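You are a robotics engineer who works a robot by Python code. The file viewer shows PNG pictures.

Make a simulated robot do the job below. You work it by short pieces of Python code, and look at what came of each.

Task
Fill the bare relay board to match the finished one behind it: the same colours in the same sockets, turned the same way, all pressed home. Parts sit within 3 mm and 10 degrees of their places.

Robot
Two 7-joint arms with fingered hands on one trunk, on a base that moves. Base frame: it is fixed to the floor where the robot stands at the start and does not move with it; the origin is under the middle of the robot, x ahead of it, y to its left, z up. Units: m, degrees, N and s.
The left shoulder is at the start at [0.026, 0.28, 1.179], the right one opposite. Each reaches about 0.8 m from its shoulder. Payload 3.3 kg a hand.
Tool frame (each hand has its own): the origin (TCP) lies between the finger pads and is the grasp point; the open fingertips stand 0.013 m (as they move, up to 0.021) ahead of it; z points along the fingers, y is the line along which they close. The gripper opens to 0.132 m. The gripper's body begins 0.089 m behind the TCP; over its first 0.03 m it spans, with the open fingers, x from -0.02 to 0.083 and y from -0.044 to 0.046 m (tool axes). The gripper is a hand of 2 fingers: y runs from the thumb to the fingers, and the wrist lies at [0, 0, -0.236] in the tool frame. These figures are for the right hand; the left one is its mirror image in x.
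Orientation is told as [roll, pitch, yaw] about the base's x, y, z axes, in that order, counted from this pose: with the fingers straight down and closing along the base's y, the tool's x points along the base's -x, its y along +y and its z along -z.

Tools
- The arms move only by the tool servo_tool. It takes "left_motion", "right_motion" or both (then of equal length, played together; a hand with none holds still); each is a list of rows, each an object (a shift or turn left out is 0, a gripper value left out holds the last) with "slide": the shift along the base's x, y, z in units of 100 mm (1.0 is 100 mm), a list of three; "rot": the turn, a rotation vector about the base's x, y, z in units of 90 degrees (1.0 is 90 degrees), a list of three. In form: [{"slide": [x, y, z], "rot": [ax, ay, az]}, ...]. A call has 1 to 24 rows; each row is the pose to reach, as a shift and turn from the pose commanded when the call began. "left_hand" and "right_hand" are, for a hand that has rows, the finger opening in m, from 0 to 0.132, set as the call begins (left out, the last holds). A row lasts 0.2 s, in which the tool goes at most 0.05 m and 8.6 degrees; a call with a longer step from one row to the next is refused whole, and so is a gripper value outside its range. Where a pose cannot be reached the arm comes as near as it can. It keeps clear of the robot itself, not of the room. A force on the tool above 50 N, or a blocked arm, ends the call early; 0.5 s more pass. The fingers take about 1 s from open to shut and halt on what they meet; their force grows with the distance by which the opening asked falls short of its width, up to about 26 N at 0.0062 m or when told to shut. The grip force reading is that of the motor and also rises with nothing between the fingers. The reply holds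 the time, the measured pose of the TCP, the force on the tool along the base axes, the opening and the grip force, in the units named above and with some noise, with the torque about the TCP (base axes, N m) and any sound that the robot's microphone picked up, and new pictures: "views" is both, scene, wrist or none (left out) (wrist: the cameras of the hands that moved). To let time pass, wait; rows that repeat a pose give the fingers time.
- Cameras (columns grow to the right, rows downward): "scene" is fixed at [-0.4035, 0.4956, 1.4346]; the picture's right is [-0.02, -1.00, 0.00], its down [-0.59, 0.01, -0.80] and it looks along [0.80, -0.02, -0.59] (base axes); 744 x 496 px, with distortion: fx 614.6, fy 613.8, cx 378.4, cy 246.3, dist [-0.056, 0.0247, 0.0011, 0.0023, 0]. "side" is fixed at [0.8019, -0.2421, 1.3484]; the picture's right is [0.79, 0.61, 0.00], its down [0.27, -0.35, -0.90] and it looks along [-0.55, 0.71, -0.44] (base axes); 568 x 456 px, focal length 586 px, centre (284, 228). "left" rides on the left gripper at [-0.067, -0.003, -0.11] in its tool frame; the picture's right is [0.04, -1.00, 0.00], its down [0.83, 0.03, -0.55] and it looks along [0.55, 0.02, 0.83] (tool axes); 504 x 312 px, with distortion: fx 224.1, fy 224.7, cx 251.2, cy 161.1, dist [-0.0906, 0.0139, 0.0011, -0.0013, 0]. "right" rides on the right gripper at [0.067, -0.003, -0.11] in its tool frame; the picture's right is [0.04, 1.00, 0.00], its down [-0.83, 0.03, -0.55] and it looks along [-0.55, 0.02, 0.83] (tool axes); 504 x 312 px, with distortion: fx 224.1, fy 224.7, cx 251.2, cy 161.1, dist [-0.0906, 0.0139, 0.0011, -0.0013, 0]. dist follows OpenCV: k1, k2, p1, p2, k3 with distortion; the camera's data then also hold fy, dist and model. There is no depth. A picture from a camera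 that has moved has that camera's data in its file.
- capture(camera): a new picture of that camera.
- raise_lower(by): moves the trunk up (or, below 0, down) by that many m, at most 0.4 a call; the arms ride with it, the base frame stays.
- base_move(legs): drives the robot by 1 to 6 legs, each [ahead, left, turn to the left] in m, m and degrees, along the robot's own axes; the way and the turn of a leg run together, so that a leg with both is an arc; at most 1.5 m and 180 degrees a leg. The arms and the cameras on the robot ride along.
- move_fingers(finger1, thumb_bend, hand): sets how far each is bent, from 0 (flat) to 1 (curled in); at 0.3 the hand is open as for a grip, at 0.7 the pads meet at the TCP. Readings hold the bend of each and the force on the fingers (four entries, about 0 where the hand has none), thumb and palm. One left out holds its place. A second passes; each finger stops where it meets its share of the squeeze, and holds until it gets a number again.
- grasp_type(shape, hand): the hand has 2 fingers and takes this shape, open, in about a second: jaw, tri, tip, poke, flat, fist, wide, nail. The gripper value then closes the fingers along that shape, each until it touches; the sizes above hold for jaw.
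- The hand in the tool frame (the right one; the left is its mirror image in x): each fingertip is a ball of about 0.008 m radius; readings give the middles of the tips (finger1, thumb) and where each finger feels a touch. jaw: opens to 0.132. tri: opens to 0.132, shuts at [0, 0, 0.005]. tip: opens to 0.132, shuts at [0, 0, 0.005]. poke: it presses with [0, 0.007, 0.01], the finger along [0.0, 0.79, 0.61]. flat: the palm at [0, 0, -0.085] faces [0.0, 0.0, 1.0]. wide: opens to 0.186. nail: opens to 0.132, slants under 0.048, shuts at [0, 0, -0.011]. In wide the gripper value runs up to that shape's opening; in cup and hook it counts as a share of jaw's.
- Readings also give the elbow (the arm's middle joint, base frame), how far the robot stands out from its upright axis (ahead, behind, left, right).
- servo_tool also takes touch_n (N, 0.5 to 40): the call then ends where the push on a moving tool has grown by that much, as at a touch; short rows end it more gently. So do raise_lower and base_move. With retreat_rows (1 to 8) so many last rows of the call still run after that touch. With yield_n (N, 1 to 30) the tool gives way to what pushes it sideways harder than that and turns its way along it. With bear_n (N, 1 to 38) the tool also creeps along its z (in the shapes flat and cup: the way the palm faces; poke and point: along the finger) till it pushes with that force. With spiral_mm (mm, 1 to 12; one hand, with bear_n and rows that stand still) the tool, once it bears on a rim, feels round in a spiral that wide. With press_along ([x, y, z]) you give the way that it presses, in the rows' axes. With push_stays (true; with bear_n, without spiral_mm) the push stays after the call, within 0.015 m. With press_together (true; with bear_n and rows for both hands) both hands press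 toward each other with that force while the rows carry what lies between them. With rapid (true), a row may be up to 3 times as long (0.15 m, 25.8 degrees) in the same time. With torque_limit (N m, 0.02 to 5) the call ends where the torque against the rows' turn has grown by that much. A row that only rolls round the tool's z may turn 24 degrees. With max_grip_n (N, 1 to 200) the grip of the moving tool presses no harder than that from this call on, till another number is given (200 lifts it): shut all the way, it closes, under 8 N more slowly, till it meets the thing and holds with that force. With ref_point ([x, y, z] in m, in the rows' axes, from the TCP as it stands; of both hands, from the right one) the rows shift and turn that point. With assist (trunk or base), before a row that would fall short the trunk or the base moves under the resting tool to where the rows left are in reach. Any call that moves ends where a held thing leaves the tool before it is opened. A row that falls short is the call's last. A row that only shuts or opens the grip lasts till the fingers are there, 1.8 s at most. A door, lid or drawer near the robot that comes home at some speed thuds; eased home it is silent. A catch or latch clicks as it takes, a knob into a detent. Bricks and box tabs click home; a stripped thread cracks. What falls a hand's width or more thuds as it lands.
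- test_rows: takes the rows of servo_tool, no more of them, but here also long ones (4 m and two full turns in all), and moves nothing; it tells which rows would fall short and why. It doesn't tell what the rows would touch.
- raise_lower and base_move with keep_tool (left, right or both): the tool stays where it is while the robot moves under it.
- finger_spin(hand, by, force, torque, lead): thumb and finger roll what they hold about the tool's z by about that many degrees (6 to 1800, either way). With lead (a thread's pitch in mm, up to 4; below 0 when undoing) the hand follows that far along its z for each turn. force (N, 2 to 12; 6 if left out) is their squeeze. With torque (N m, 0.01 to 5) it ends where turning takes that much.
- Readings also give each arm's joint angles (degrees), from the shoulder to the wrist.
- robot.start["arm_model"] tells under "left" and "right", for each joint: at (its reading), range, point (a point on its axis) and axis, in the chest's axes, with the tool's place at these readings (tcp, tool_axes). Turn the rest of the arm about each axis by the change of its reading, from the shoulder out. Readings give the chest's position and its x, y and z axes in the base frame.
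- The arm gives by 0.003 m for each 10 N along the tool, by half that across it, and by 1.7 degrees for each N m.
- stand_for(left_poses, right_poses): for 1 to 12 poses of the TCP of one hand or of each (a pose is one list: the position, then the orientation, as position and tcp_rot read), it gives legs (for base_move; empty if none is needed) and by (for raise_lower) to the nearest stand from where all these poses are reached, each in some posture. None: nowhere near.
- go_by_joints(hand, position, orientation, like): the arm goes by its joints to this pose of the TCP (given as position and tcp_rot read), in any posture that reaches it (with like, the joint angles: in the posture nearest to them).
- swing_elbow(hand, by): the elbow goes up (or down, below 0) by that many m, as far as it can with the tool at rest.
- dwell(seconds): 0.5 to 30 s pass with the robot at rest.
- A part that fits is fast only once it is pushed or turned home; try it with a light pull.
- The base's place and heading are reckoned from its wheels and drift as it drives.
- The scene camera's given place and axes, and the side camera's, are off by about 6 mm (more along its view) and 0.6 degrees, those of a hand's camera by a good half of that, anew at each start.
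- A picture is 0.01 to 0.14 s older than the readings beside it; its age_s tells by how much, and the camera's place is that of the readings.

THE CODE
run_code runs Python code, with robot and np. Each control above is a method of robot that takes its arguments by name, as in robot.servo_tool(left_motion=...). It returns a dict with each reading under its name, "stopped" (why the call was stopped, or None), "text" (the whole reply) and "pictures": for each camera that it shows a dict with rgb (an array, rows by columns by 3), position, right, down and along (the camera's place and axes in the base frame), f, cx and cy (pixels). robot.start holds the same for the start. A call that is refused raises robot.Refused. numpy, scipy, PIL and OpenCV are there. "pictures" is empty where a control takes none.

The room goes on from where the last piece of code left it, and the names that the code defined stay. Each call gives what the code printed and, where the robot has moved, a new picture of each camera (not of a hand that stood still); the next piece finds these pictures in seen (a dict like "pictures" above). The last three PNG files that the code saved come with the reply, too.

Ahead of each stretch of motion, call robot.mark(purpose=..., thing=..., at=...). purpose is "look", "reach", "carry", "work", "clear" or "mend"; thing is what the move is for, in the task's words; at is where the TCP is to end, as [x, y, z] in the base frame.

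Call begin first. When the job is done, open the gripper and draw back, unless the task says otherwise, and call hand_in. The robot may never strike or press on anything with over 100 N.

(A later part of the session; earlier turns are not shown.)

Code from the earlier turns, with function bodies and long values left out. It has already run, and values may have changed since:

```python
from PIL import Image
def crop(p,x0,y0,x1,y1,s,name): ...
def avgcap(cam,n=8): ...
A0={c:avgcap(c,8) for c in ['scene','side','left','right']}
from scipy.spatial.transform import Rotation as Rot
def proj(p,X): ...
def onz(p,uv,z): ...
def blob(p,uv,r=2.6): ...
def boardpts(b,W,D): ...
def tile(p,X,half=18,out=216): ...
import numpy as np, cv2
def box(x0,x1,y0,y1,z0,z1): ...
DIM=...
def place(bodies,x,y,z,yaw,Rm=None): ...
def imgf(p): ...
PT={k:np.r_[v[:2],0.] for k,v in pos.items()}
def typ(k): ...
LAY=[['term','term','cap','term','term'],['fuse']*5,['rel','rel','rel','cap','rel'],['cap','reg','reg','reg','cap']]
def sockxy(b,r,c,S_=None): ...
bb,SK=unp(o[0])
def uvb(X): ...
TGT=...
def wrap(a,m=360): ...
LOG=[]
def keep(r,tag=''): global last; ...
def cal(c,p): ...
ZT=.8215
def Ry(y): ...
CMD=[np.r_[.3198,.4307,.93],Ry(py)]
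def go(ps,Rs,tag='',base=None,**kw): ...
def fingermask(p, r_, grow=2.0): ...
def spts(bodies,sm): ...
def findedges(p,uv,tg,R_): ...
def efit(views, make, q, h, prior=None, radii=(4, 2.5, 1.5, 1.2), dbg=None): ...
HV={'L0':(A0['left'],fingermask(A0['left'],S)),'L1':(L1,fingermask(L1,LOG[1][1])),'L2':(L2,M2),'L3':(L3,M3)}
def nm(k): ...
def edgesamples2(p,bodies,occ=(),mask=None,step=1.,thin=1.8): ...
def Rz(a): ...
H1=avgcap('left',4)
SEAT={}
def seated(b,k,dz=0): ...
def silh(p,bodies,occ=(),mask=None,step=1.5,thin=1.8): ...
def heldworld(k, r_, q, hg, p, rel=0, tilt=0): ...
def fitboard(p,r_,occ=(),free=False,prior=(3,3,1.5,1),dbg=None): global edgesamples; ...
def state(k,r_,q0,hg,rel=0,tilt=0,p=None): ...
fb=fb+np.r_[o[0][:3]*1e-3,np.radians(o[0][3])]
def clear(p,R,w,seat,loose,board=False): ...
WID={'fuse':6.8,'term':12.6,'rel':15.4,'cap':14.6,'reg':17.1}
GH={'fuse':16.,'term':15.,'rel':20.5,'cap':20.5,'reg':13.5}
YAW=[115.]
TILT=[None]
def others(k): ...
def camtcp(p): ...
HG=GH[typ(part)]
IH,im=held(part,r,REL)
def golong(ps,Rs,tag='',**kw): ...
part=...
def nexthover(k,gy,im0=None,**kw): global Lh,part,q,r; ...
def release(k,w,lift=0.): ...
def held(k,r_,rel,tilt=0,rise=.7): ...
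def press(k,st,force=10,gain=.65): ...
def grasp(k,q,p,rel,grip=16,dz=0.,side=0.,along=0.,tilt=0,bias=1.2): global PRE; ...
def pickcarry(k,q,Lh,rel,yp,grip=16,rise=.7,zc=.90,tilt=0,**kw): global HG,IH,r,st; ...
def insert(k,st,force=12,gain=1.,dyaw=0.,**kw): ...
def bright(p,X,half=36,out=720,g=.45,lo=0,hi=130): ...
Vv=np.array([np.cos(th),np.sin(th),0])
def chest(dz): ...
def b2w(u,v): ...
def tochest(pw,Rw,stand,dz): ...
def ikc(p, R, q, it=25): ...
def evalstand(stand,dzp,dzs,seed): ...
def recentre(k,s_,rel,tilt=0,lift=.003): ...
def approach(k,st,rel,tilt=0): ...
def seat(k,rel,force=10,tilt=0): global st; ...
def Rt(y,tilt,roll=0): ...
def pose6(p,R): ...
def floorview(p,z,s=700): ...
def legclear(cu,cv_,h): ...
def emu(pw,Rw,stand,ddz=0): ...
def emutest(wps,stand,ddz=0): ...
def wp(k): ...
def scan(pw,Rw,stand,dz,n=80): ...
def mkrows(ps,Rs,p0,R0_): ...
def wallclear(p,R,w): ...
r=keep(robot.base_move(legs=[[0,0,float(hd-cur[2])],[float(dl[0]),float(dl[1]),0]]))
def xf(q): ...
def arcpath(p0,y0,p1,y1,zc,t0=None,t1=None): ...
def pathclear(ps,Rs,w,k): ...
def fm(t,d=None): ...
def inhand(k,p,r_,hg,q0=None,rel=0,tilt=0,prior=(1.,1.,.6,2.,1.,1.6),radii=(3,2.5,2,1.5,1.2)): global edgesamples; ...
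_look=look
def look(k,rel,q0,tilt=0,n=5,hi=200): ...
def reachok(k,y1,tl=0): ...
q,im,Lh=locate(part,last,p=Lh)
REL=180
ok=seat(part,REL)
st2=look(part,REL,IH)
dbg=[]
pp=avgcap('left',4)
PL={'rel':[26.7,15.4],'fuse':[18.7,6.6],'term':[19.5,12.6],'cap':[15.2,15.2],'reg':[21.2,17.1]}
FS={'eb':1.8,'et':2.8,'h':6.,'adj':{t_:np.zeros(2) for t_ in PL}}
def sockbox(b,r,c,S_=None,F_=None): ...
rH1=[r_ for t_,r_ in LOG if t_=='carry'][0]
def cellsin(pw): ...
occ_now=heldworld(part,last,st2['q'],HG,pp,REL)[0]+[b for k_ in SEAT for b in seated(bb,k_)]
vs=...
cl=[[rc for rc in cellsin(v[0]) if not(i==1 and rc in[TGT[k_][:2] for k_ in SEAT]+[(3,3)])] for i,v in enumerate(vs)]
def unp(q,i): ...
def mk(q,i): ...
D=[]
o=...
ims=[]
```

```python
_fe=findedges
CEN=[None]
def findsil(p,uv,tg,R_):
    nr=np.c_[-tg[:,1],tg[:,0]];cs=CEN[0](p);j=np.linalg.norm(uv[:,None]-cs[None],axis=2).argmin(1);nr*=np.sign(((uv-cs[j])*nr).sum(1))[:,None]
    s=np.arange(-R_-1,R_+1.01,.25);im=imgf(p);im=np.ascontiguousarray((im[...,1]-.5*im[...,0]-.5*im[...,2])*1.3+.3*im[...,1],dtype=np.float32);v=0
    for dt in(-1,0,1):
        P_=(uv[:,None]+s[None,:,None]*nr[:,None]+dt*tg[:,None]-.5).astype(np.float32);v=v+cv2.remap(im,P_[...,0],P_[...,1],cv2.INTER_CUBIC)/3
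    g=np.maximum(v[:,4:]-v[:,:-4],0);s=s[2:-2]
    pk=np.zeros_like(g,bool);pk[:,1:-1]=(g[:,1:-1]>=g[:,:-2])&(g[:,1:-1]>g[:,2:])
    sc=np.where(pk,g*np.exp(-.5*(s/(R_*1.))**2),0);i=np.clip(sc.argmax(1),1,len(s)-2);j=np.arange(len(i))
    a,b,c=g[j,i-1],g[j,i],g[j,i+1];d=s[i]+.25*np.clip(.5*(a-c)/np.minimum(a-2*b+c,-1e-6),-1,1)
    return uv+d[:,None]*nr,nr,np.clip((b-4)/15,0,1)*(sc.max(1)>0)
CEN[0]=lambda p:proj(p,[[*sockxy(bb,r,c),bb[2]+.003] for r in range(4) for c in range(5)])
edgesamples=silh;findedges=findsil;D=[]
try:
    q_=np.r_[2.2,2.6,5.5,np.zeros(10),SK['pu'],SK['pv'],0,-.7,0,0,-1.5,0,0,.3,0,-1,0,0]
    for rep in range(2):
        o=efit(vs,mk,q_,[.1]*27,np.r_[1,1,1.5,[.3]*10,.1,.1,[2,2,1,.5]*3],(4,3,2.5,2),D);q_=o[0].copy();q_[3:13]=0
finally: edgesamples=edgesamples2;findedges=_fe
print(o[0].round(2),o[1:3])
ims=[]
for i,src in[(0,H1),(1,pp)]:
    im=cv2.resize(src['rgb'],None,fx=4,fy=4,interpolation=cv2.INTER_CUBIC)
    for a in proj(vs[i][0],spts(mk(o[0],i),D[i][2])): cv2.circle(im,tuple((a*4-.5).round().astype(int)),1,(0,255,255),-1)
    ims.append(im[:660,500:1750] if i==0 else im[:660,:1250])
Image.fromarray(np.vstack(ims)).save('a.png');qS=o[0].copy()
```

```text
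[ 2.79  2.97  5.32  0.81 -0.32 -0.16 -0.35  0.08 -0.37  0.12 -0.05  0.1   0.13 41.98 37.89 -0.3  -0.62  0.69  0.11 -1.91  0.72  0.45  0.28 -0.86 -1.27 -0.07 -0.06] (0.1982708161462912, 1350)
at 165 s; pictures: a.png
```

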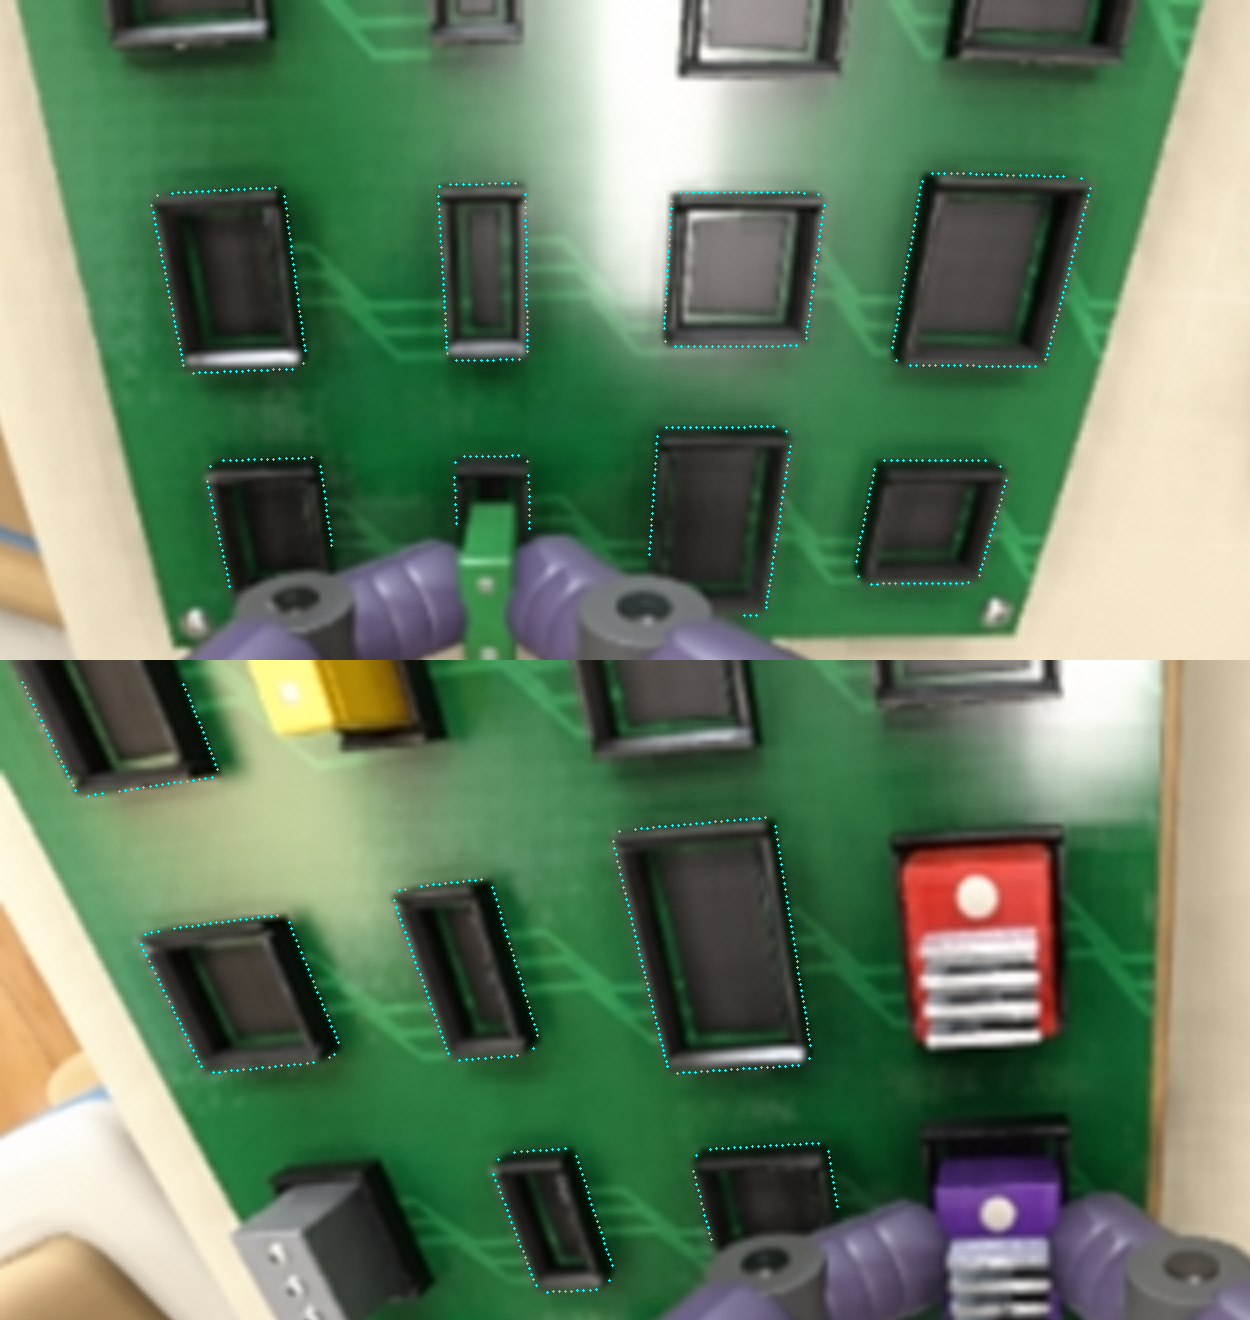

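```python
_,S_,FS=unp(qS,0);SK['pu'],SK['pv']=S_['pu'],S_['pv'];DIM['rel'][0]=27.3
bb[:2]+=[-.0012,.0004];bb[3]+=np.radians(.15);bb[2]+=.0003
_fb=fitboard
def fitboard(*a,**k):
    global findedges
    findedges=findsil
    try: return _fb(*a,**k)
    finally: findedges=_fe
best=None
for pitch in(8,12,16,20,24):
    o,im=inhand(part,pp,last,HG,q0=IH+[0,0,0,0,pitch,0],rel=REL,prior=(1.5,1,1.5,2,6,1.6),radii=(4,3,2,1.5));print(pitch,o[0].round(1),round(o[1],2),o[2])
    if best is None or o[1]/o[2]<best[0][1]/best[0][2]: best=(o,im)
st2=_look(part,REL,best[0][0]);Image.fromarray(best[1]).save('b.png')
```

```text
8 [ 1.2 -0.3  1.3  0.4 10.4  0.5] 0.27 106
12 [ 1.2 -0.3  1.4  0.4 10.5  0.5] 0.27 106
16 [ 1.2 -0.3  1.4  0.4 10.6  0.5] 0.27 106
20 [-0.4 -0.4  0.5  0.1 25.7  0.6] 0.3 95
24 [-0.3 -0.3  0.6  0.1 25.9  0.6] 0.3 94
in hand [ 1.3 -0.3  1.5  0.6 10.5  0.5] 0.25 105 | board [-0.72  0.46  0.07  0.13] 0.21 664 | err u,v,z mm [ 2.63 -0.02  5.44] yaw -0.4 lean u,v [-10.7   0.7]
at 165 s; pictures: a.png, b.png
```

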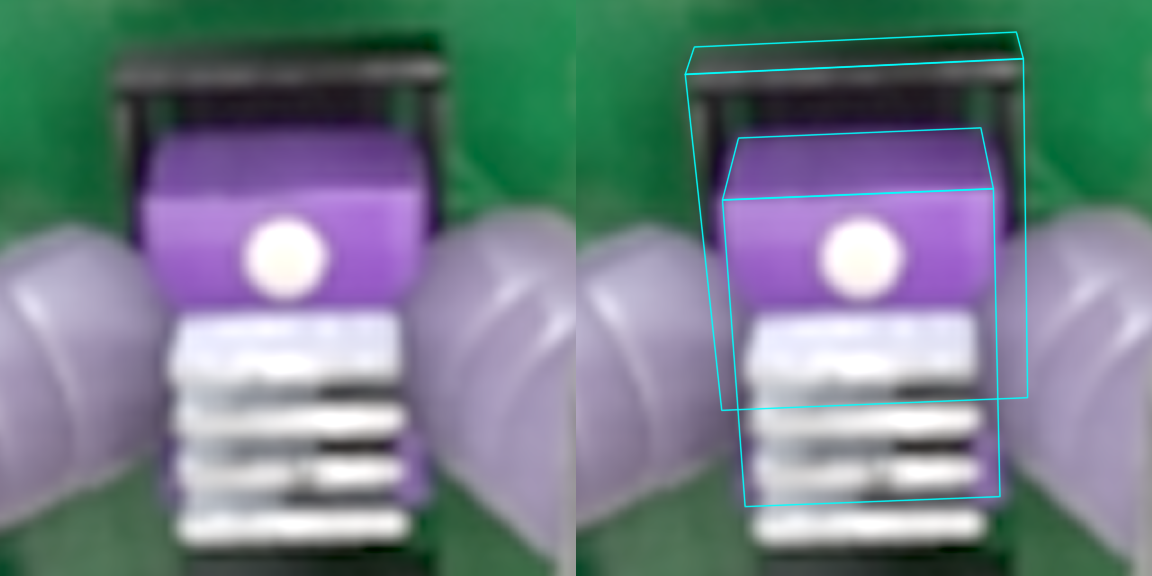

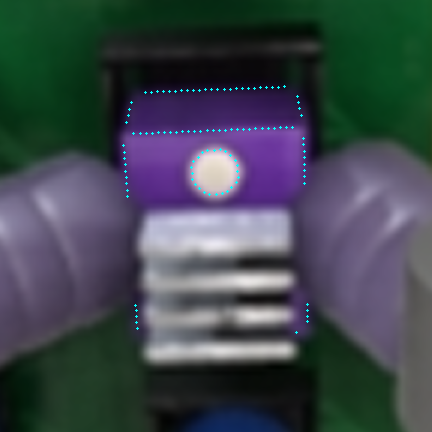

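```python
def rightup(k,s_,rel,tilt=0,lift=.004):
    global IH
    robot.mark(purpose='mend',thing=nm(k),at=list(CMD[0]-s_['err']))
    ax=np.cross(s_['up'],[0,0,1]);ax*=np.arcsin(np.linalg.norm(ax))/np.linalg.norm(ax);lev=s_['tw']-s_['bot'];p0,R0_=CMD[0].copy(),CMD[1].copy();ps=[];Rs=[]
    for a,b in[(0,.7),(.3,1),(.75,1),(1,1),(1,1),(1,1)]:
        Rc=Rot.from_rotvec(ax*a).as_matrix();ps.append(p0+(Rc@lev-lev)+np.r_[-s_['err'][:2]*a,lift*b]);Rs.append(Rc@R0_)
    go(ps,Rs,'right',views='wrist');TILT[0]=Rot.from_matrix(CMD[1]@Ry(YAW[0]).T).as_rotvec();IH=s_['q'].copy()
    return look(k,rel,IH,tilt)
st=rightup(part,st2,REL)
```

```text
t 166.3 stop  p [0.2322 0.544  0.8622] rot [-0.4, -10.7, 114.1] F [-0.1, 0.7, -0.3] Fm [0.0, 0.44, 0.17] open 0.0159 grip 16.5 q [  3  88 -95 127 -11 -42 -11] HEARD None
in hand [ 1.4 -0.3  1.5  0.2 10.1  0.3] 0.23 105 | board [-0.92  0.02  0.19  0.03] 0.26 750 | err u,v,z mm [ 0.51 -0.44  9.11] yaw -0.5 lean u,v [ 0.6 -0.3]
at 166 s; pictures: scene, left, side, a.png
```

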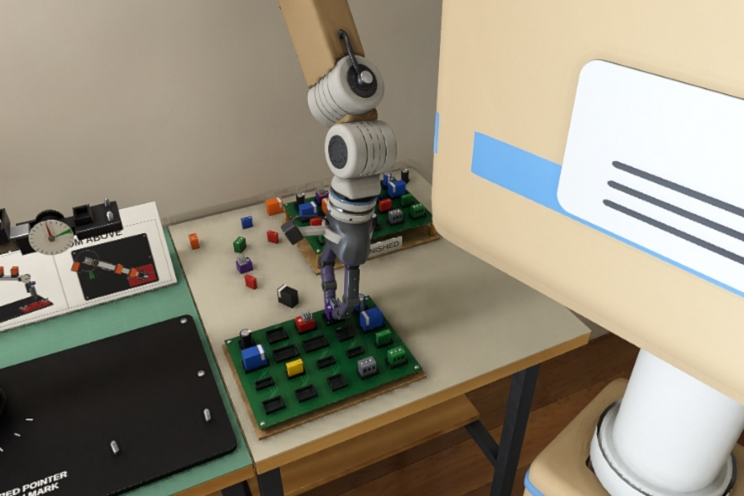

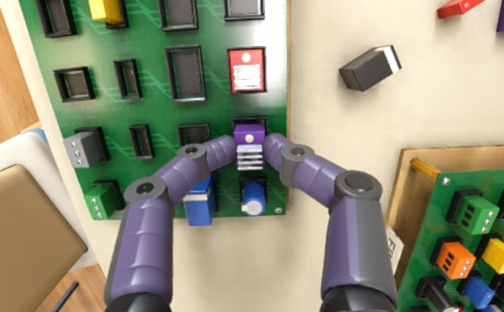

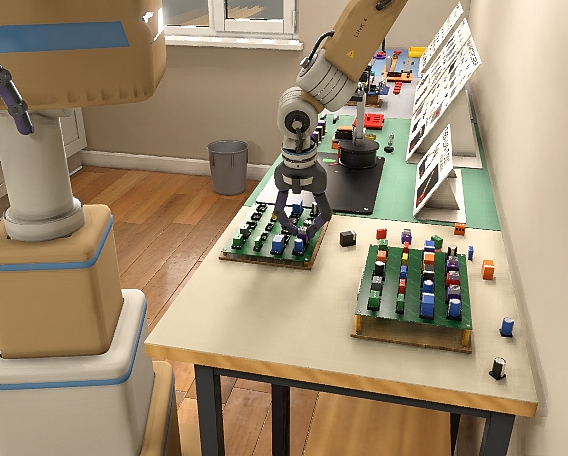

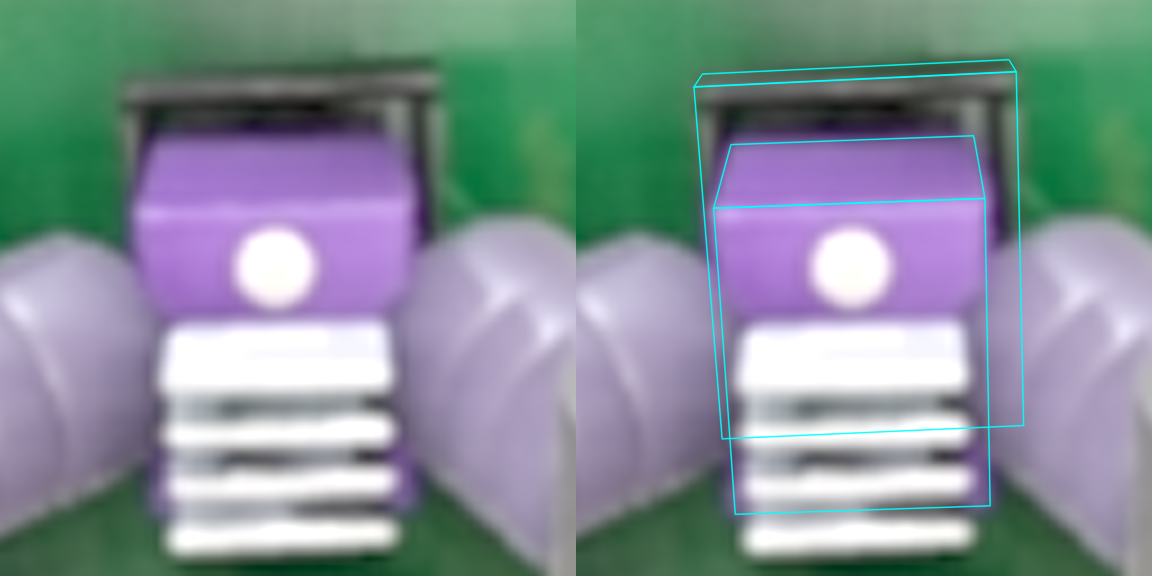

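```python
ok=press(part,st,force=9,gain=.8)
if ok:
    im0=release(part,.024)
    nexthover('fuse_r2',239.,im0,zc=.90)
```

```text
t 168.2 stop stopped in row 7 (left hand): the force on the tool changed  p [0.232  0.5459 0.8558] rot [-0.4, -10.9, 114.1] F [0.9, 3.0, 2.3] Fm None open 0.014 grip 15.7 q [  3  87 -94 126 -11 -42 -11] HEARD snap
sank 6.1 of 9.1
t 169.3 stop  p [0.2318 0.5434 0.8557] rot [-0.5, -10.7, 114.1] F [0.2, 0.6, 0.0] Fm None open 0.0229 grip 0.0 q [  3  87 -94 126 -11 -42 -11] HEARD None
seats: reg_r dz 4.9+-0.5 rms 0.30; rel_b2 dz -0.2+-0.1 rms 0.24; cap_b1 dz 0.0+-0.1 rms 0.39; term_g2 dz 1.0+-0.1 rms 0.27; term_gy dz 1.0+-0.1 rms 0.29; reg_p2 dz 0.7+-0.2 rms 0.46
t 170.4 stop  p [0.234  0.5474 0.8952] rot [-1.0, -10.6, 115.5] F [0.2, -0.6, -0.1] Fm None open 0.0231 grip 0.0 q [  2  95 -94 134 -10 -42 -11] HEARD None
t 175.1 stop  p [0.3268 0.6781 0.8645] rot [-0.1, -0.1, -121.4] F [0.1, 0.1, 0.2] Fm [0.09, -0.06, -0.22] open 0.0231 grip 0.1 q [   0   94 -116   94   25    0  105] HEARD None
fuse_r2 seen at [   0.3253    0.6778 -123.6054] shift [-1.4  1.4 -3. ] rms 0.24 n 64 sd [0.09 0.11 0.56]
at 175 s; pictures: scene, left, side, a.png
```

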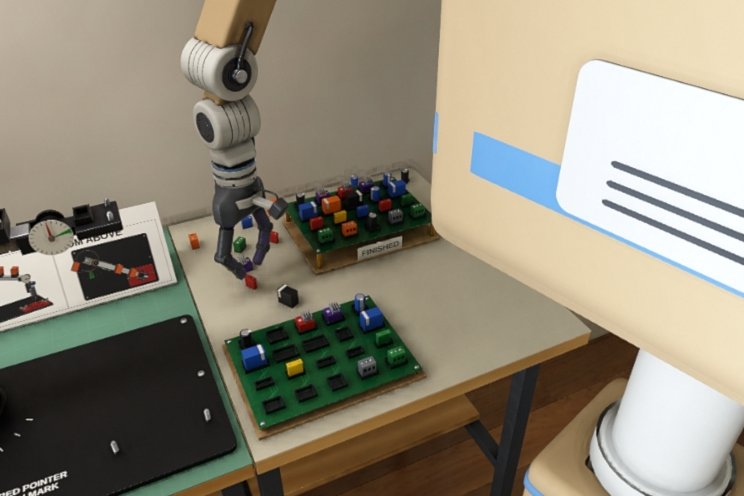

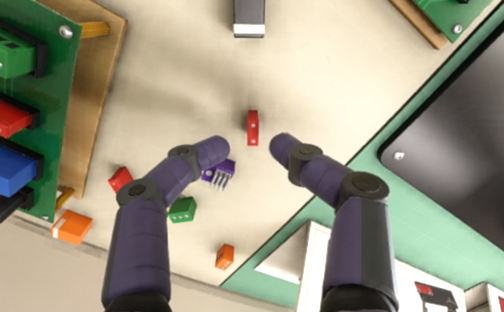

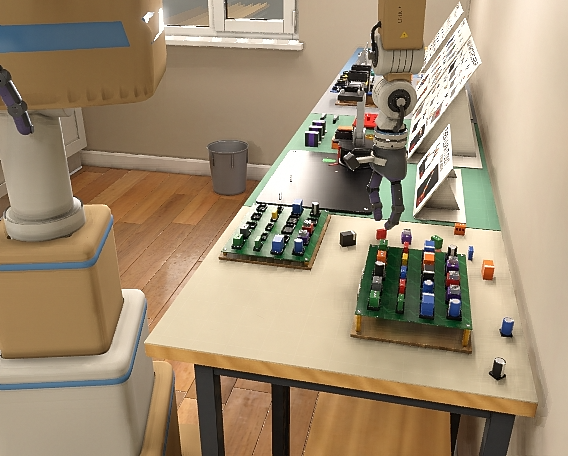

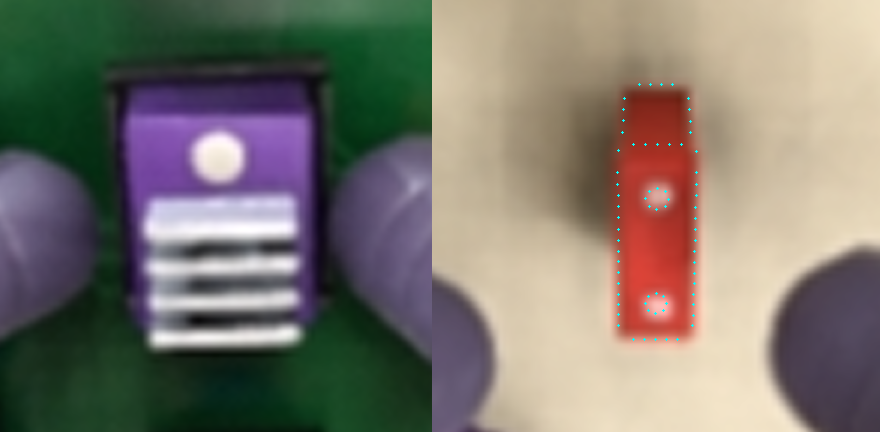

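```python
def grasp(k,q,p,rel,grip=16,dz=0.,side=0.,along=0.,tilt=0,bias=.4,w=None):
    global PRE
    tw,Rw=camtcp(p);gy=YAW[0]+wrap(q[2]-rel-YAW[0]);tv=None if not tilt else Rz(gy)@[0,np.radians(tilt),0]
    R1=Rot.from_rotvec(tv if tilt else [0,0,0]).as_matrix()@Ry(gy)
    tipc=np.r_[q[:2],ZT+(GH[typ(k)]+dz)*1e-3]+Rz(gy)@[(along+bias)*1e-3,side*1e-3,0]
    gp=tipc-R1@[0,0,.0053];tz=.6*(tw[2]-.0006)+.4*CMD[0][2]
    c_=clear(gp,R1,(w or last['left_opening'])*1e3,list(SEAT),[k_ for k_ in PT if k_ not in SEAT and k_!=k],True);assert c_[0]>2,c_
    d=gp-np.r_[.8*tw[:2]+.2*CMD[0][:2],tz];p0=CMD[0].copy();print('room',c_,'shift',(d*1e3).round(1),'yaw',round(gy,1),'seen-CMD',((tw-CMD[0])*1e3).round(1))
    ps=[p0+d*[a,a,b] for a,b in[(.8,.2),(1,.6),(1,.9),(1,1),(1,1)]]
    r=go(ps,[R1]*5,'down',views='wrist',**({'left_hand':w} if w else {}));YAW[0]=gy;TILT[0]=tv;PT[k]=q.copy()
    if r['stopped'] or abs(r['left_ft_force'][2])>3: print('CONTACT?');return None
    PRE=(r,r['pictures']['left'])
    o0,_=inhand(k,PRE[1],r,GH[typ(k)],q0=np.r_[-along,-side,0,0,0,0],rel=rel,tilt=tilt,prior=(3,3,.3,.2,.2,2.5),radii=(5,4,3,2,1.5));e=o0[0][:2]+[along,side];print('offset before closing',o0[0].round(1))
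    if abs(e[0])>(1.0 if typ(k)=='cap' else 3) or abs(e[1])>2.2:
        r=go([CMD[0]+Rz(gy)@np.r_[e*.9e-3,0]]*2,[R1]*2,'centre',views='wrist');PRE=(r,r['pictures']['left'])
    r=go([CMD[0]],[CMD[1]],'close',left_hand=0.,max_grip_n=grip,views='wrist');print(r['left_fingertips'],r.get('left_touch'))
    return r
assert reachok(part,294.6)
REL=0;pickcarry(part,q,Lh,REL,294.6,rise=1.8,w=.017)
```

```text
every row is in reach
room (22.1, 'reg_p1') shift [ -2.2   0.6 -21.9] yaw 236.4 seen-CMD [0.7 0.6 0.4]
t 176.5 stop  p [0.3263 0.6778 0.8424] rot [0.3, 0.0, -124.0] F [0.0, 0.6, 0.7] Fm None open 0.0183 grip 0.1 q [   0   89 -116   89   26    0  104] HEARD None
offset before closing [ 0.6 -1.1 -0.   0.   0.   0.2]
t 177.7 stop  p [0.3265 0.6779 0.8426] rot [0.3, 0.0, -124.0] F [-0.3, 0.5, 0.4] Fm [0.23, -0.04, 0.04] open 0.0052 grip 16.5 q [   0   89 -116   89   26    0  104] HEARD None
[[-0.0002, 0.0096, 0.0037], [0.0, -0.008, 0.004]] [[-0.0004, 0.0047, 0.0029], [0.0003, -0.0037, 0.0033]]
before [ 0.6 -1.1 -0.   0.   0.   0.2] 0.26 108
held   [ 0.3  1.1  1.7 -0.7  0.5 -0.1] 0.29 63
t 180.8 stop  p [0.1654 0.5154 0.8665] rot [0.0, 0.1, -65.4] F [0.9, 0.3, -0.4] Fm [-0.01, 0.43, -0.12] open 0.0049 grip 16.2 q [  -2   75 -123  131   52  -46  129] HEARD None
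in hand [-0.1  1.1  1.9 -1.5  0.1 -0.6] 0.24 74 | board [-0.88  0.19  0.46  0.02] 0.25 485 | err u,v,z mm [-0.29  3.12 10.83] yaw -0.9 lean u,v [0.4 1.4]
at 181 s; pictures: scene, left, side, a.png
```

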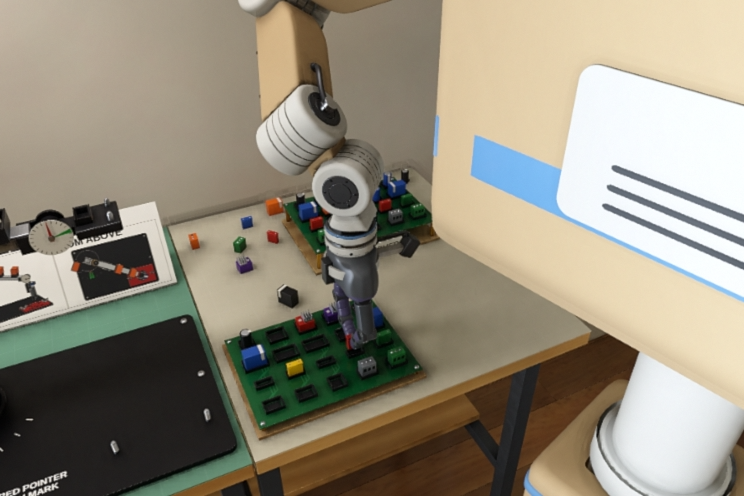

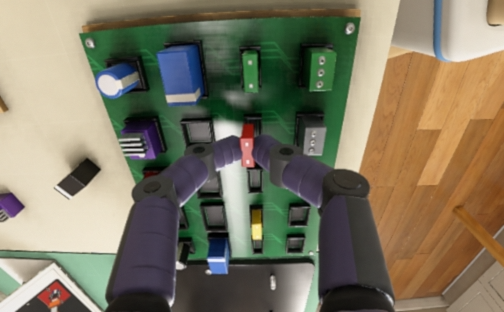

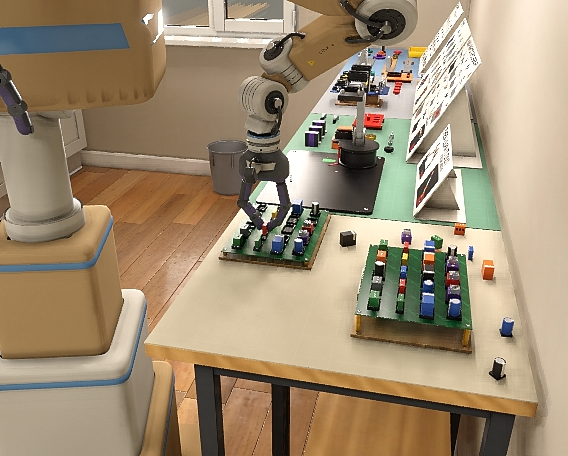

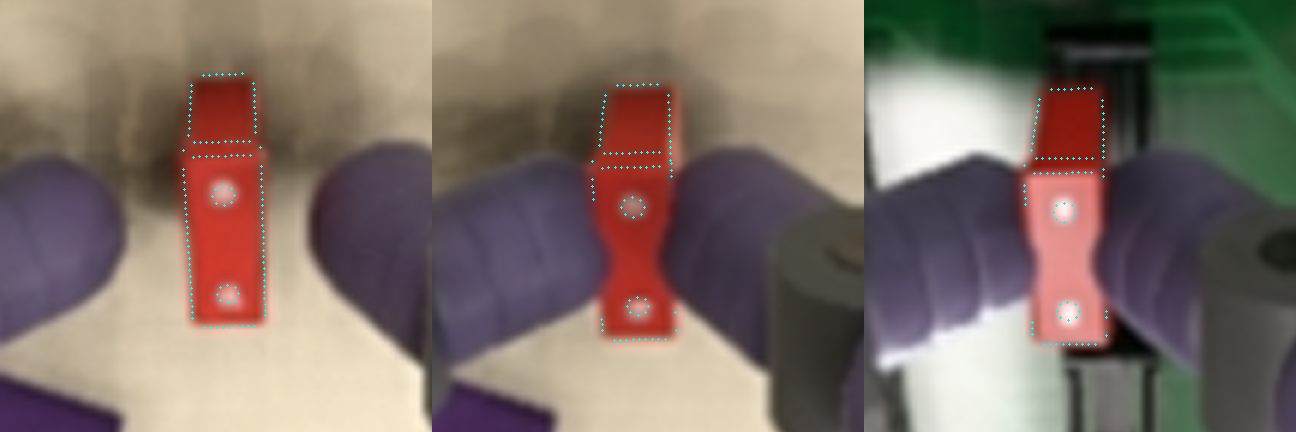

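```python
bb[:2]+=[-.0008,.0002]
CB=[-Vv*.0017]
def carry(k,IH,rel,yp,zc=.90,tilt=0,**kw):
    hg=GH[typ(k)];rr,cc_,ty=TGT[k];m=180 if typ(k)=='fuse' else 360
    y=yp+wrap(np.degrees(bb[3])-90+ty-rel-IH[5]-yp,m);assert abs(y-yp)<25,(y,yp)
    tv=None if not tilt else Rz(y)@[0,np.radians(tilt),0]
    off=Rot.from_euler('xyz',IH[3:6],degrees=True).as_matrix()@[0,0,-hg]+IH[:3]-[0,0,5]
    tp=np.r_[sockxy(bb,rr,cc_),bb[2]+.0115]-Rz(y)@off*1e-3+CB[0]
    robot.mark(purpose='carry',thing=nm(k),at=list(tp-[0,0,.011]))
    ps,Rs=arcpath(CMD[0],YAW[0],tp,y,zc,TILT[0],tv)
    r=golong(ps,Rs,'carry',views='wrist',**kw);YAW[0]=y;TILT[0]=tv;return r
ok=seat(part,REL)
if ok:
    im0=release(part,.013,lift=.02)
    nexthover('reg_p1',118.,im0,zc=.90,left_hand=.027)
```

```text
t 181.9 stop  p [0.1637 0.5143 0.8654] rot [-0.1, 0.3, -64.6] F [0.3, 1.2, -0.1] Fm [-0.22, 0.03, 0.01] open 0.0049 grip 15.9 q [  -2   74 -123  131   53  -46  130] HEARD None
in hand [-0.1  1.1  2.  -2.4  0.2 -0.4] 0.32 73 | board [1.18 0.32 0.3  0.01] 0.26 481 | err u,v,z mm [-0.27 -0.03  9.55] yaw 0.1 lean u,v [0.4 2.5]
t 184.1 stop stopped in row 8 (left hand): the force on the tool changed  p [0.1616 0.5145 0.8535] rot [1.7, -0.1, -64.7] F [0.0, -0.4, 2.9] Fm None open 0.006 grip 16.1 q [  -4   71 -122  128   57  -48  128] HEARD snap
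sank 13.3 of 9.5
t 185.0 stop  p [0.1628 0.5139 0.8542] rot [1.8, -0.1, -64.6] F [0.3, -0.1, 0.2] Fm None open 0.0114 grip 0.0 q [  -4   71 -122  128   57  -48  128] HEARD None
seats: fuse_g dz 0.6+-0.3 rms 0.49; fuse_y dz 0.4+-0.2 rms 0.31; rel_b2 dz 0.6+-0.1 rms 0.30; cap_b1 dz 0.2+-0.1 rms 0.32; rel_b1 dz 0.7+-0.1 rms 0.32; term_g2 dz 1.3+-0.1 rms 0.25; term_gy dz 1.4+-0.2 rms 0.30; reg_p2 dz 0.2+-0.1 rms 0.48; fuse_r2 dz 0.6+-0.2 rms 0.35
t 186.1 stop  p [0.1635 0.513  0.8737] rot [1.8, -0.1, -64.6] F [-0.4, -0.7, -0.4] Fm None open 0.0118 grip 0.0 q [  -6   73 -122  133   62  -47  121] HEARD None
t 190.0 stop  p [0.2775 0.6116 0.8989] rot [0.0, 1.0, -161.1] F [-0.4, 0.8, 0.2] Fm None open 0.0274 grip 0.0 q [  -3  101 -112  119   26  -16   55] HEARD None
t 193.5 stop  p [0.3721 0.6921 0.8633] rot [-0.1, 0.3, 118.0] F [-0.4, -0.6, -0.6] Fm [0.23, -0.09, -0.37] open 0.0274 grip 0.0 q [  -8   94 -104   84   23    9  -11] HEARD None
reg_p1 seen at [  0.3708   0.6958 120.7365] shift [-2.   2.2  3.6] rms 0.28 n 140 sd [0.06 0.05 0.46]
at 194 s; pictures: scene, left, side, a.png
```

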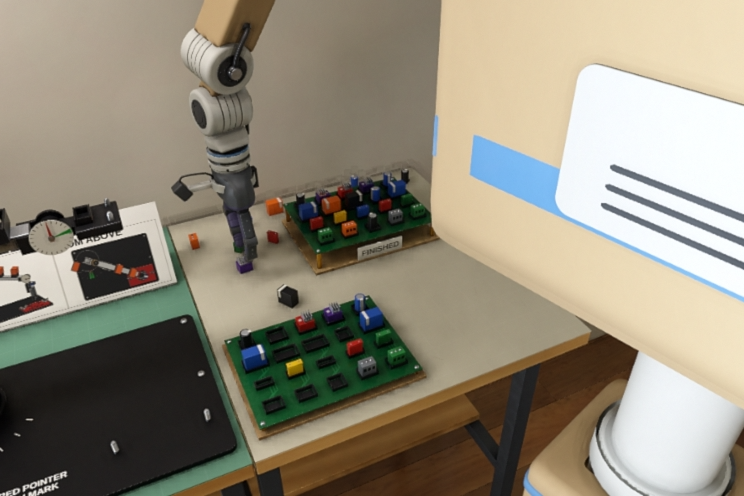

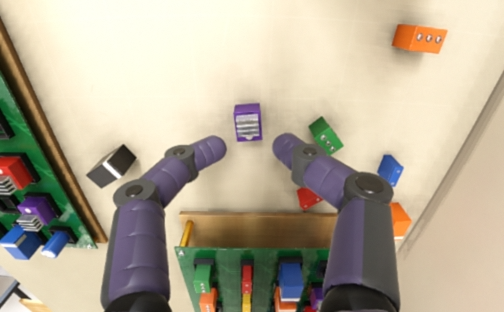

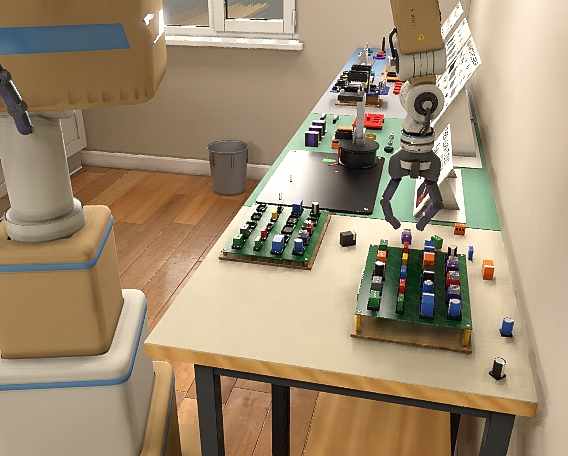

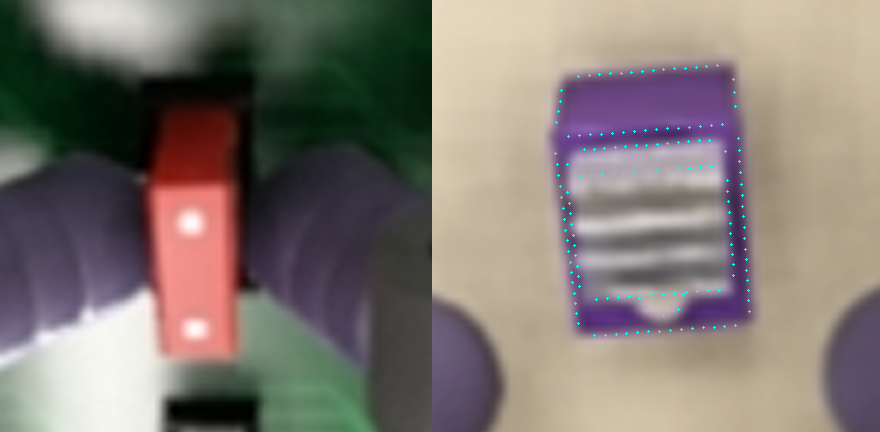

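```python
REL=0;pickcarry(part,q,Lh,REL,114.6)
```

```text
room (13.4, 'term_g1') shift [ -2.6   3.2 -22.5] yaw 120.7 seen-CMD [ 0.4 -0.7  1.4]
t 194.6 stop  p [0.368  0.6965 0.8398] rot [0.0, 0.3, 120.6] F [0.2, -0.1, 0.5] Fm None open 0.0274 grip 0.1 q [  -9   89 -104   79   23    9   -8] HEARD None
offset before closing [ 0.7 -0.2  0.   0.  -0.   0.2]
t 195.8 stop  p [0.368  0.6967 0.8399] rot [0.0, 0.2, 120.6] F [-0.5, -0.4, -0.2] Fm [0.2, -0.15, 0.28] open 0.0152 grip 15.9 q [  -9   89 -104   79   23    9   -8] HEARD None
[[-0.0003, 0.0141, 0.0042], [-0.0001, -0.0132, 0.0038]] [[-0.0013, 0.0086, 0.0035], [0.0, -0.0097, 0.0036]]
before [ 0.7 -0.2  0.   0.  -0.   0.2] 0.29 147
held   [ 0.4  0.3  0.6  0.1 -0.4 -0. ] 0.22 103
t 198.3 stop  p [0.1941 0.6209 0.8679] rot [0.1, 0.2, 115.0] F [0.3, -0.2, 0.1] Fm [0.17, 0.01, -0.07] open 0.0153 grip 15.9 q [ -17   84 -114  115   46  -24  -37] HEARD None
in hand [ 0.6 -0.2  0.9 -0.1 -0.9  0.3] 0.23 105 | board [-0.7  -0.55 -0.75  0.16] 0.21 653 | err u,v,z mm [ 1.25 -3.16 12.51] yaw 0.4 lean u,v [ 0.8 -0. ]
at 198 s; pictures: scene, left, side, a.png
```

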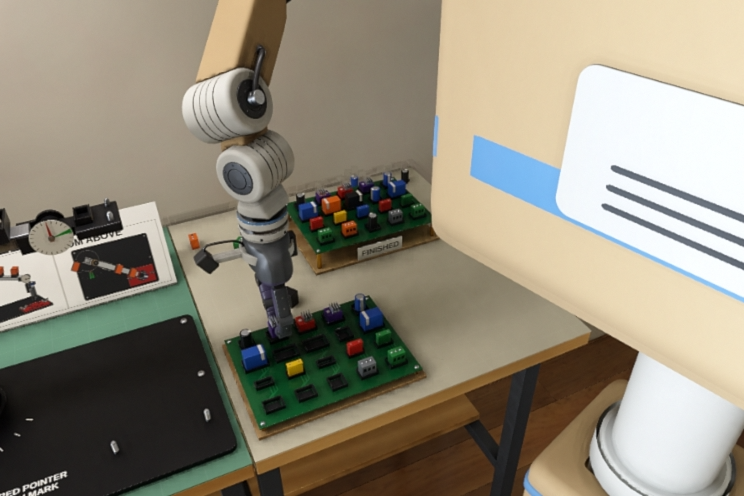

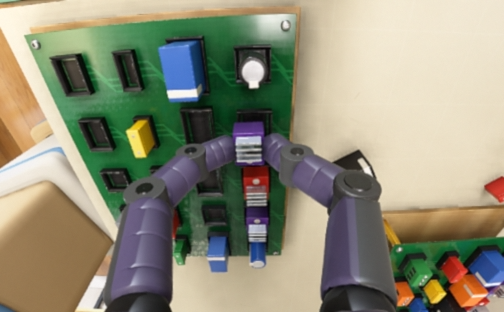

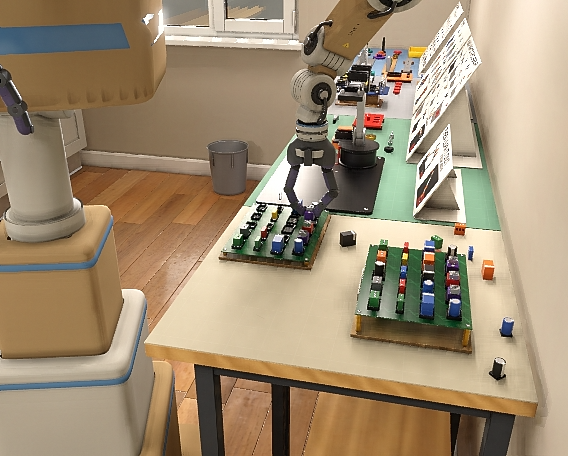

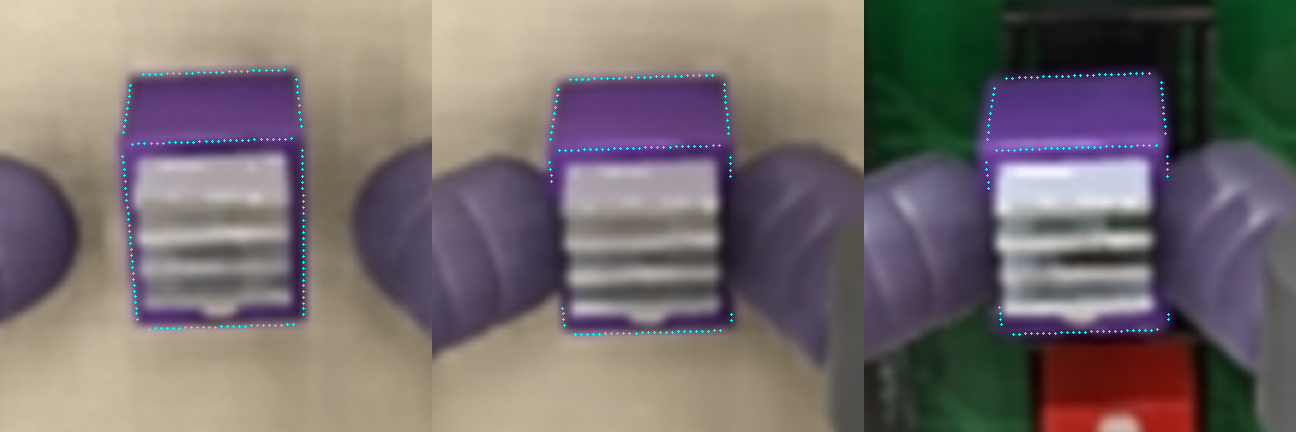

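```python
CB[0]=np.zeros(3)
def pickcarry(k,q,Lh,rel,yp,grip=16,rise=.7,zc=.90,tilt=0,**kw):
    global IH,HG,st,r
    r=grasp(k,q,Lh,rel,grip=grip,tilt=tilt,**kw);HG=GH[typ(k)]
    assert r is not None and WID[typ(k)]-6.5<r['left_opening']*1e3<WID[typ(k)]+1.5
    IH,im=held(k,r,rel,rise=rise,tilt=tilt);Image.fromarray(im).save('a.png')
    assert np.abs(IH[3:]).max()<7
    CB[0]=-(np.array(r['left_position'])-CMD[0])*[.7,.7,.5];print('offset',(CB[0]*1e3).round(1))
    r=carry(k,IH,rel,yp,zc=zc,tilt=tilt);assert not r['stopped']
    st=state(k,r,IH,HG,rel=rel,tilt=tilt,p=avgcap('left',3));Image.fromarray(np.hstack([im,st['im']])).save('a.png')
for y_ in(66,246): print(y_,clear(np.r_[PT['fuse_r1'][:2],ZT+.0213],Ry(y_),17,[],['term_g1','fuse_bl','rel_or'],True),clear(np.r_[PT['fuse_r1'][:2],ZT+.0433],Ry(y_),24,[],['term_g1','fuse_bl','rel_or'],True))
ok=seat(part,REL)
if ok:
    im0=release(part,.025)
    ps,Rs=arcpath(CMD[0],YAW[0],np.r_[PT['fuse_r1'][:2],ZT+.0433],66,.90);c_=pathclear(ps[2:],Rs[2:],25,'fuse_r1');print(c_);assert c_[0]>6
    nexthover('fuse_r1',66.,im0,zc=.90)
```

```text
66 (4.2, 'finished board') (11.6, 'finished board')
246 (1.4, 'finished board') (9.0, 'finished board')
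t 199.2 stop  p [0.1981 0.622  0.8635] rot [0.2, 0.1, 114.5] F [0.3, 0.0, -1.3] Fm [-0.42, 0.11, -0.06] open 0.0153 grip 16.4 q [ -17   84 -114  114   45  -23  -36] HEARD None
in hand [ 0.7 -0.2  1.1 -0.2 -0.7  0.2] 0.28 103 | board [-1.13  0.33 -0.3   0.08] 0.22 658 | err u,v,z mm [0.29 0.66 8.31] yaw -0.3 lean u,v [0.7 0. ]
t 201.0 stop stopped in row 6 (left hand): the force on the tool changed  p [0.1973 0.6229 0.8538] rot [0.2, 0.1, 114.5] F [-0.8, 0.2, 2.7] Fm None open 0.0156 grip 16.0 q [ -17   83 -113  112   44  -23  -35] HEARD snap
sank 9.9 of 8.3
t 202.3 stop  p [0.1974 0.6225 0.8537] rot [0.2, 0.1, 114.5] F [0.5, -0.4, 0.1] Fm None open 0.0255 grip 0.0 q [ -17   83 -113  112   44  -23  -35] HEARD None
seats: reg_r dz -0.1+-0.1 rms 0.42; fuse_y dz 0.2+-0.1 rms 0.35; rel_b2 dz 0.4+-0.1 rms 0.30; cap_b1 dz 0.4+-0.1 rms 0.32; rel_b1 dz 0.4+-0.1 rms 0.30; cap_k1 dz 0.7+-0.2 rms 0.42; reg_p2 dz -0.5+-0.1 rms 0.38; reg_p1 dz 0.5+-0.1 rms 0.39
(11.3, 'finished board')
t 205.1 stop  p [0.4482 0.6563 0.8656] rot [0.3, 0.0, 65.5] F [0.4, -0.7, 0.2] Fm [-0.11, -0.04, -0.16] open 0.0264 grip 0.1 q [-11  95 -81  79   2  16 -65] HEARD None
fuse_r1 seen at [   0.4467    0.6585 -128.5834] shift [ -1.1   2.  -14.6] rms 0.32 n 47 sd [0.1  0.11 0.91]
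at 205 s; pictures: scene, left, side, a.png
```

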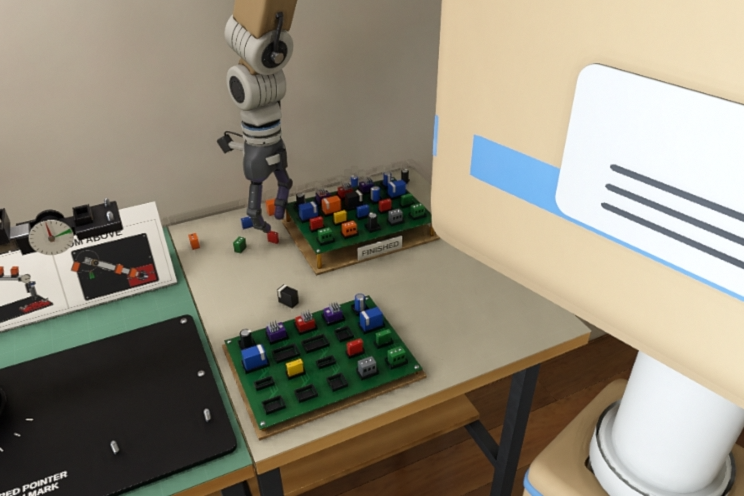

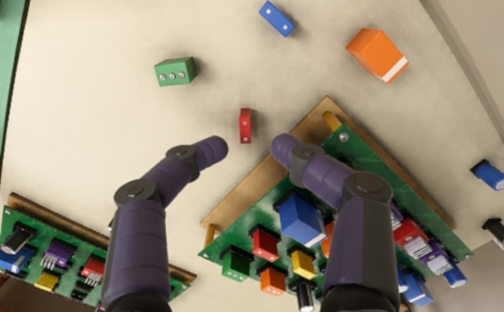

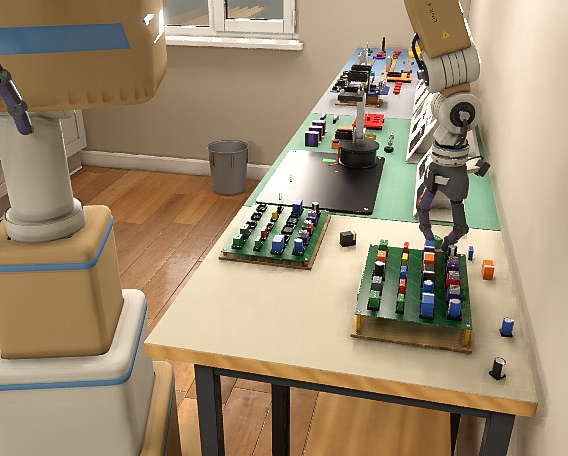

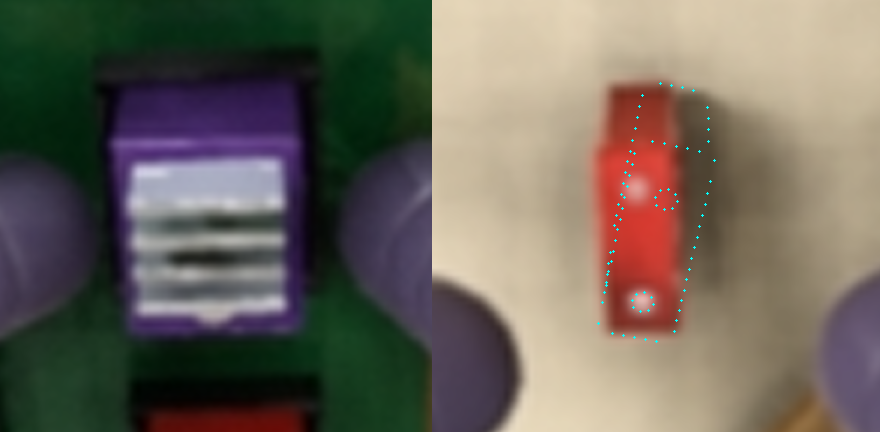

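```python
def locate(k,r_,n=3,p=None):
    p=p or avgcap('left',n);pw=cal('left',p);m=fingermask(p,r_,1.5)
    occ=place([box(-108.5,108.5,-81,81,-1.6,0)],*fb[:3],np.degrees(fb[3])-90)+[b for kk in TGT for b in seated(fb,kk)[:2]]
    mk=lambda q,i:place(fm(typ(k)),q[0]*1e-3,q[1]*1e-3,ZT,q[2]);best=None
    for d in[(0,0),(-2,2),(2,-2),(2,2),(-2,-2),(-4,2),(-2,4)]:
        D=[];o=efit([(pw,m,occ)],mk,PT[k]*[1e3,1e3,1]+[*d,0],[.1,.1,.5],[3,3,4],(3.5,2.5,1.5,1.2),D)
        if not D: continue
        sm,e,nr,w=D[0][2:];rr=((proj(pw,spts(mk(o[0],0),sm))-e)*nr).sum(1);s=np.mean(w*np.exp(-(rr/.5)**2))
        if best is None or s>best[0]: best=(s,o,D)
    s,o,D=best;q=o[0]*[1e-3,1e-3,1];print(k,'seen at',q,'shift',(o[0]-PT[k]*[1e3,1e3,1]).round(1),'rms',round(o[1],2),'n',o[2],'score',round(s,2))
    X=np.r_[q[:2],ZT+.012];im=tile(pw,X,32,448);c=proj(pw,X)[0]
    for a in proj(pw,spts(mk(o[0],0),D[0][2])): cv2.circle(im,tuple(((a-c)*7+223.5).round().astype(int)),1,(0,255,255),-1)
    return q,im,p
q,im,Lh=locate(part,last,p=Lh);ims=[im]
for k_ in['term_g1','fuse_bl','rel_or']:
    q_,im_,_=locate(k_,last,p=Lh);PT[k_]=q_;ims.append(im_)
Image.fromarray(np.hstack(ims)).save('a.png')
pw=cal('left',Lh);old=np.array([boardpts(fb,.2069,.1512)[a] for a in('BL','FL')])
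new=np.array([onz(pw,blob(Lh,[343.5,138]),.8625)[0],onz(pw,blob(Lh,[206.5,254]),.8625)[0]]);print((new-old)*1e3,uvb(new),uvb(PT['rel_or'][:2]),uvb(q[:2]))
crop(Lh,300,0,504,260,5,'b.png')
```

```text
fuse_r1 seen at [   0.4456    0.6595 -114.9506] shift [-2.1  2.9 -1. ] rms 0.23 n 75 score 0.71
term_g1 seen at [  0.4233   0.7122 158.8269] shift [-2.6  2.4  3.7] rms 0.26 n 123 score 0.66
fuse_bl seen at [  0.4908   0.7108 -65.2079] shift [-2.8  3.   0. ] rms 0.22 n 89 score 0.76
rel_or seen at [  0.5386   0.668  -62.6729] shift [-3.1  3.7  0.5] rms 0.24 n 183 score 0.61
[[-3.1229  5.064   1.2245]
 [-2.184   3.7422  1.2245]] [[0.0674 0.3397]
 [0.0691 0.1888]] [[0.0583 0.386 ]] [[0.0273 0.2979]]
at 205 s; pictures: a.png, b.png
```

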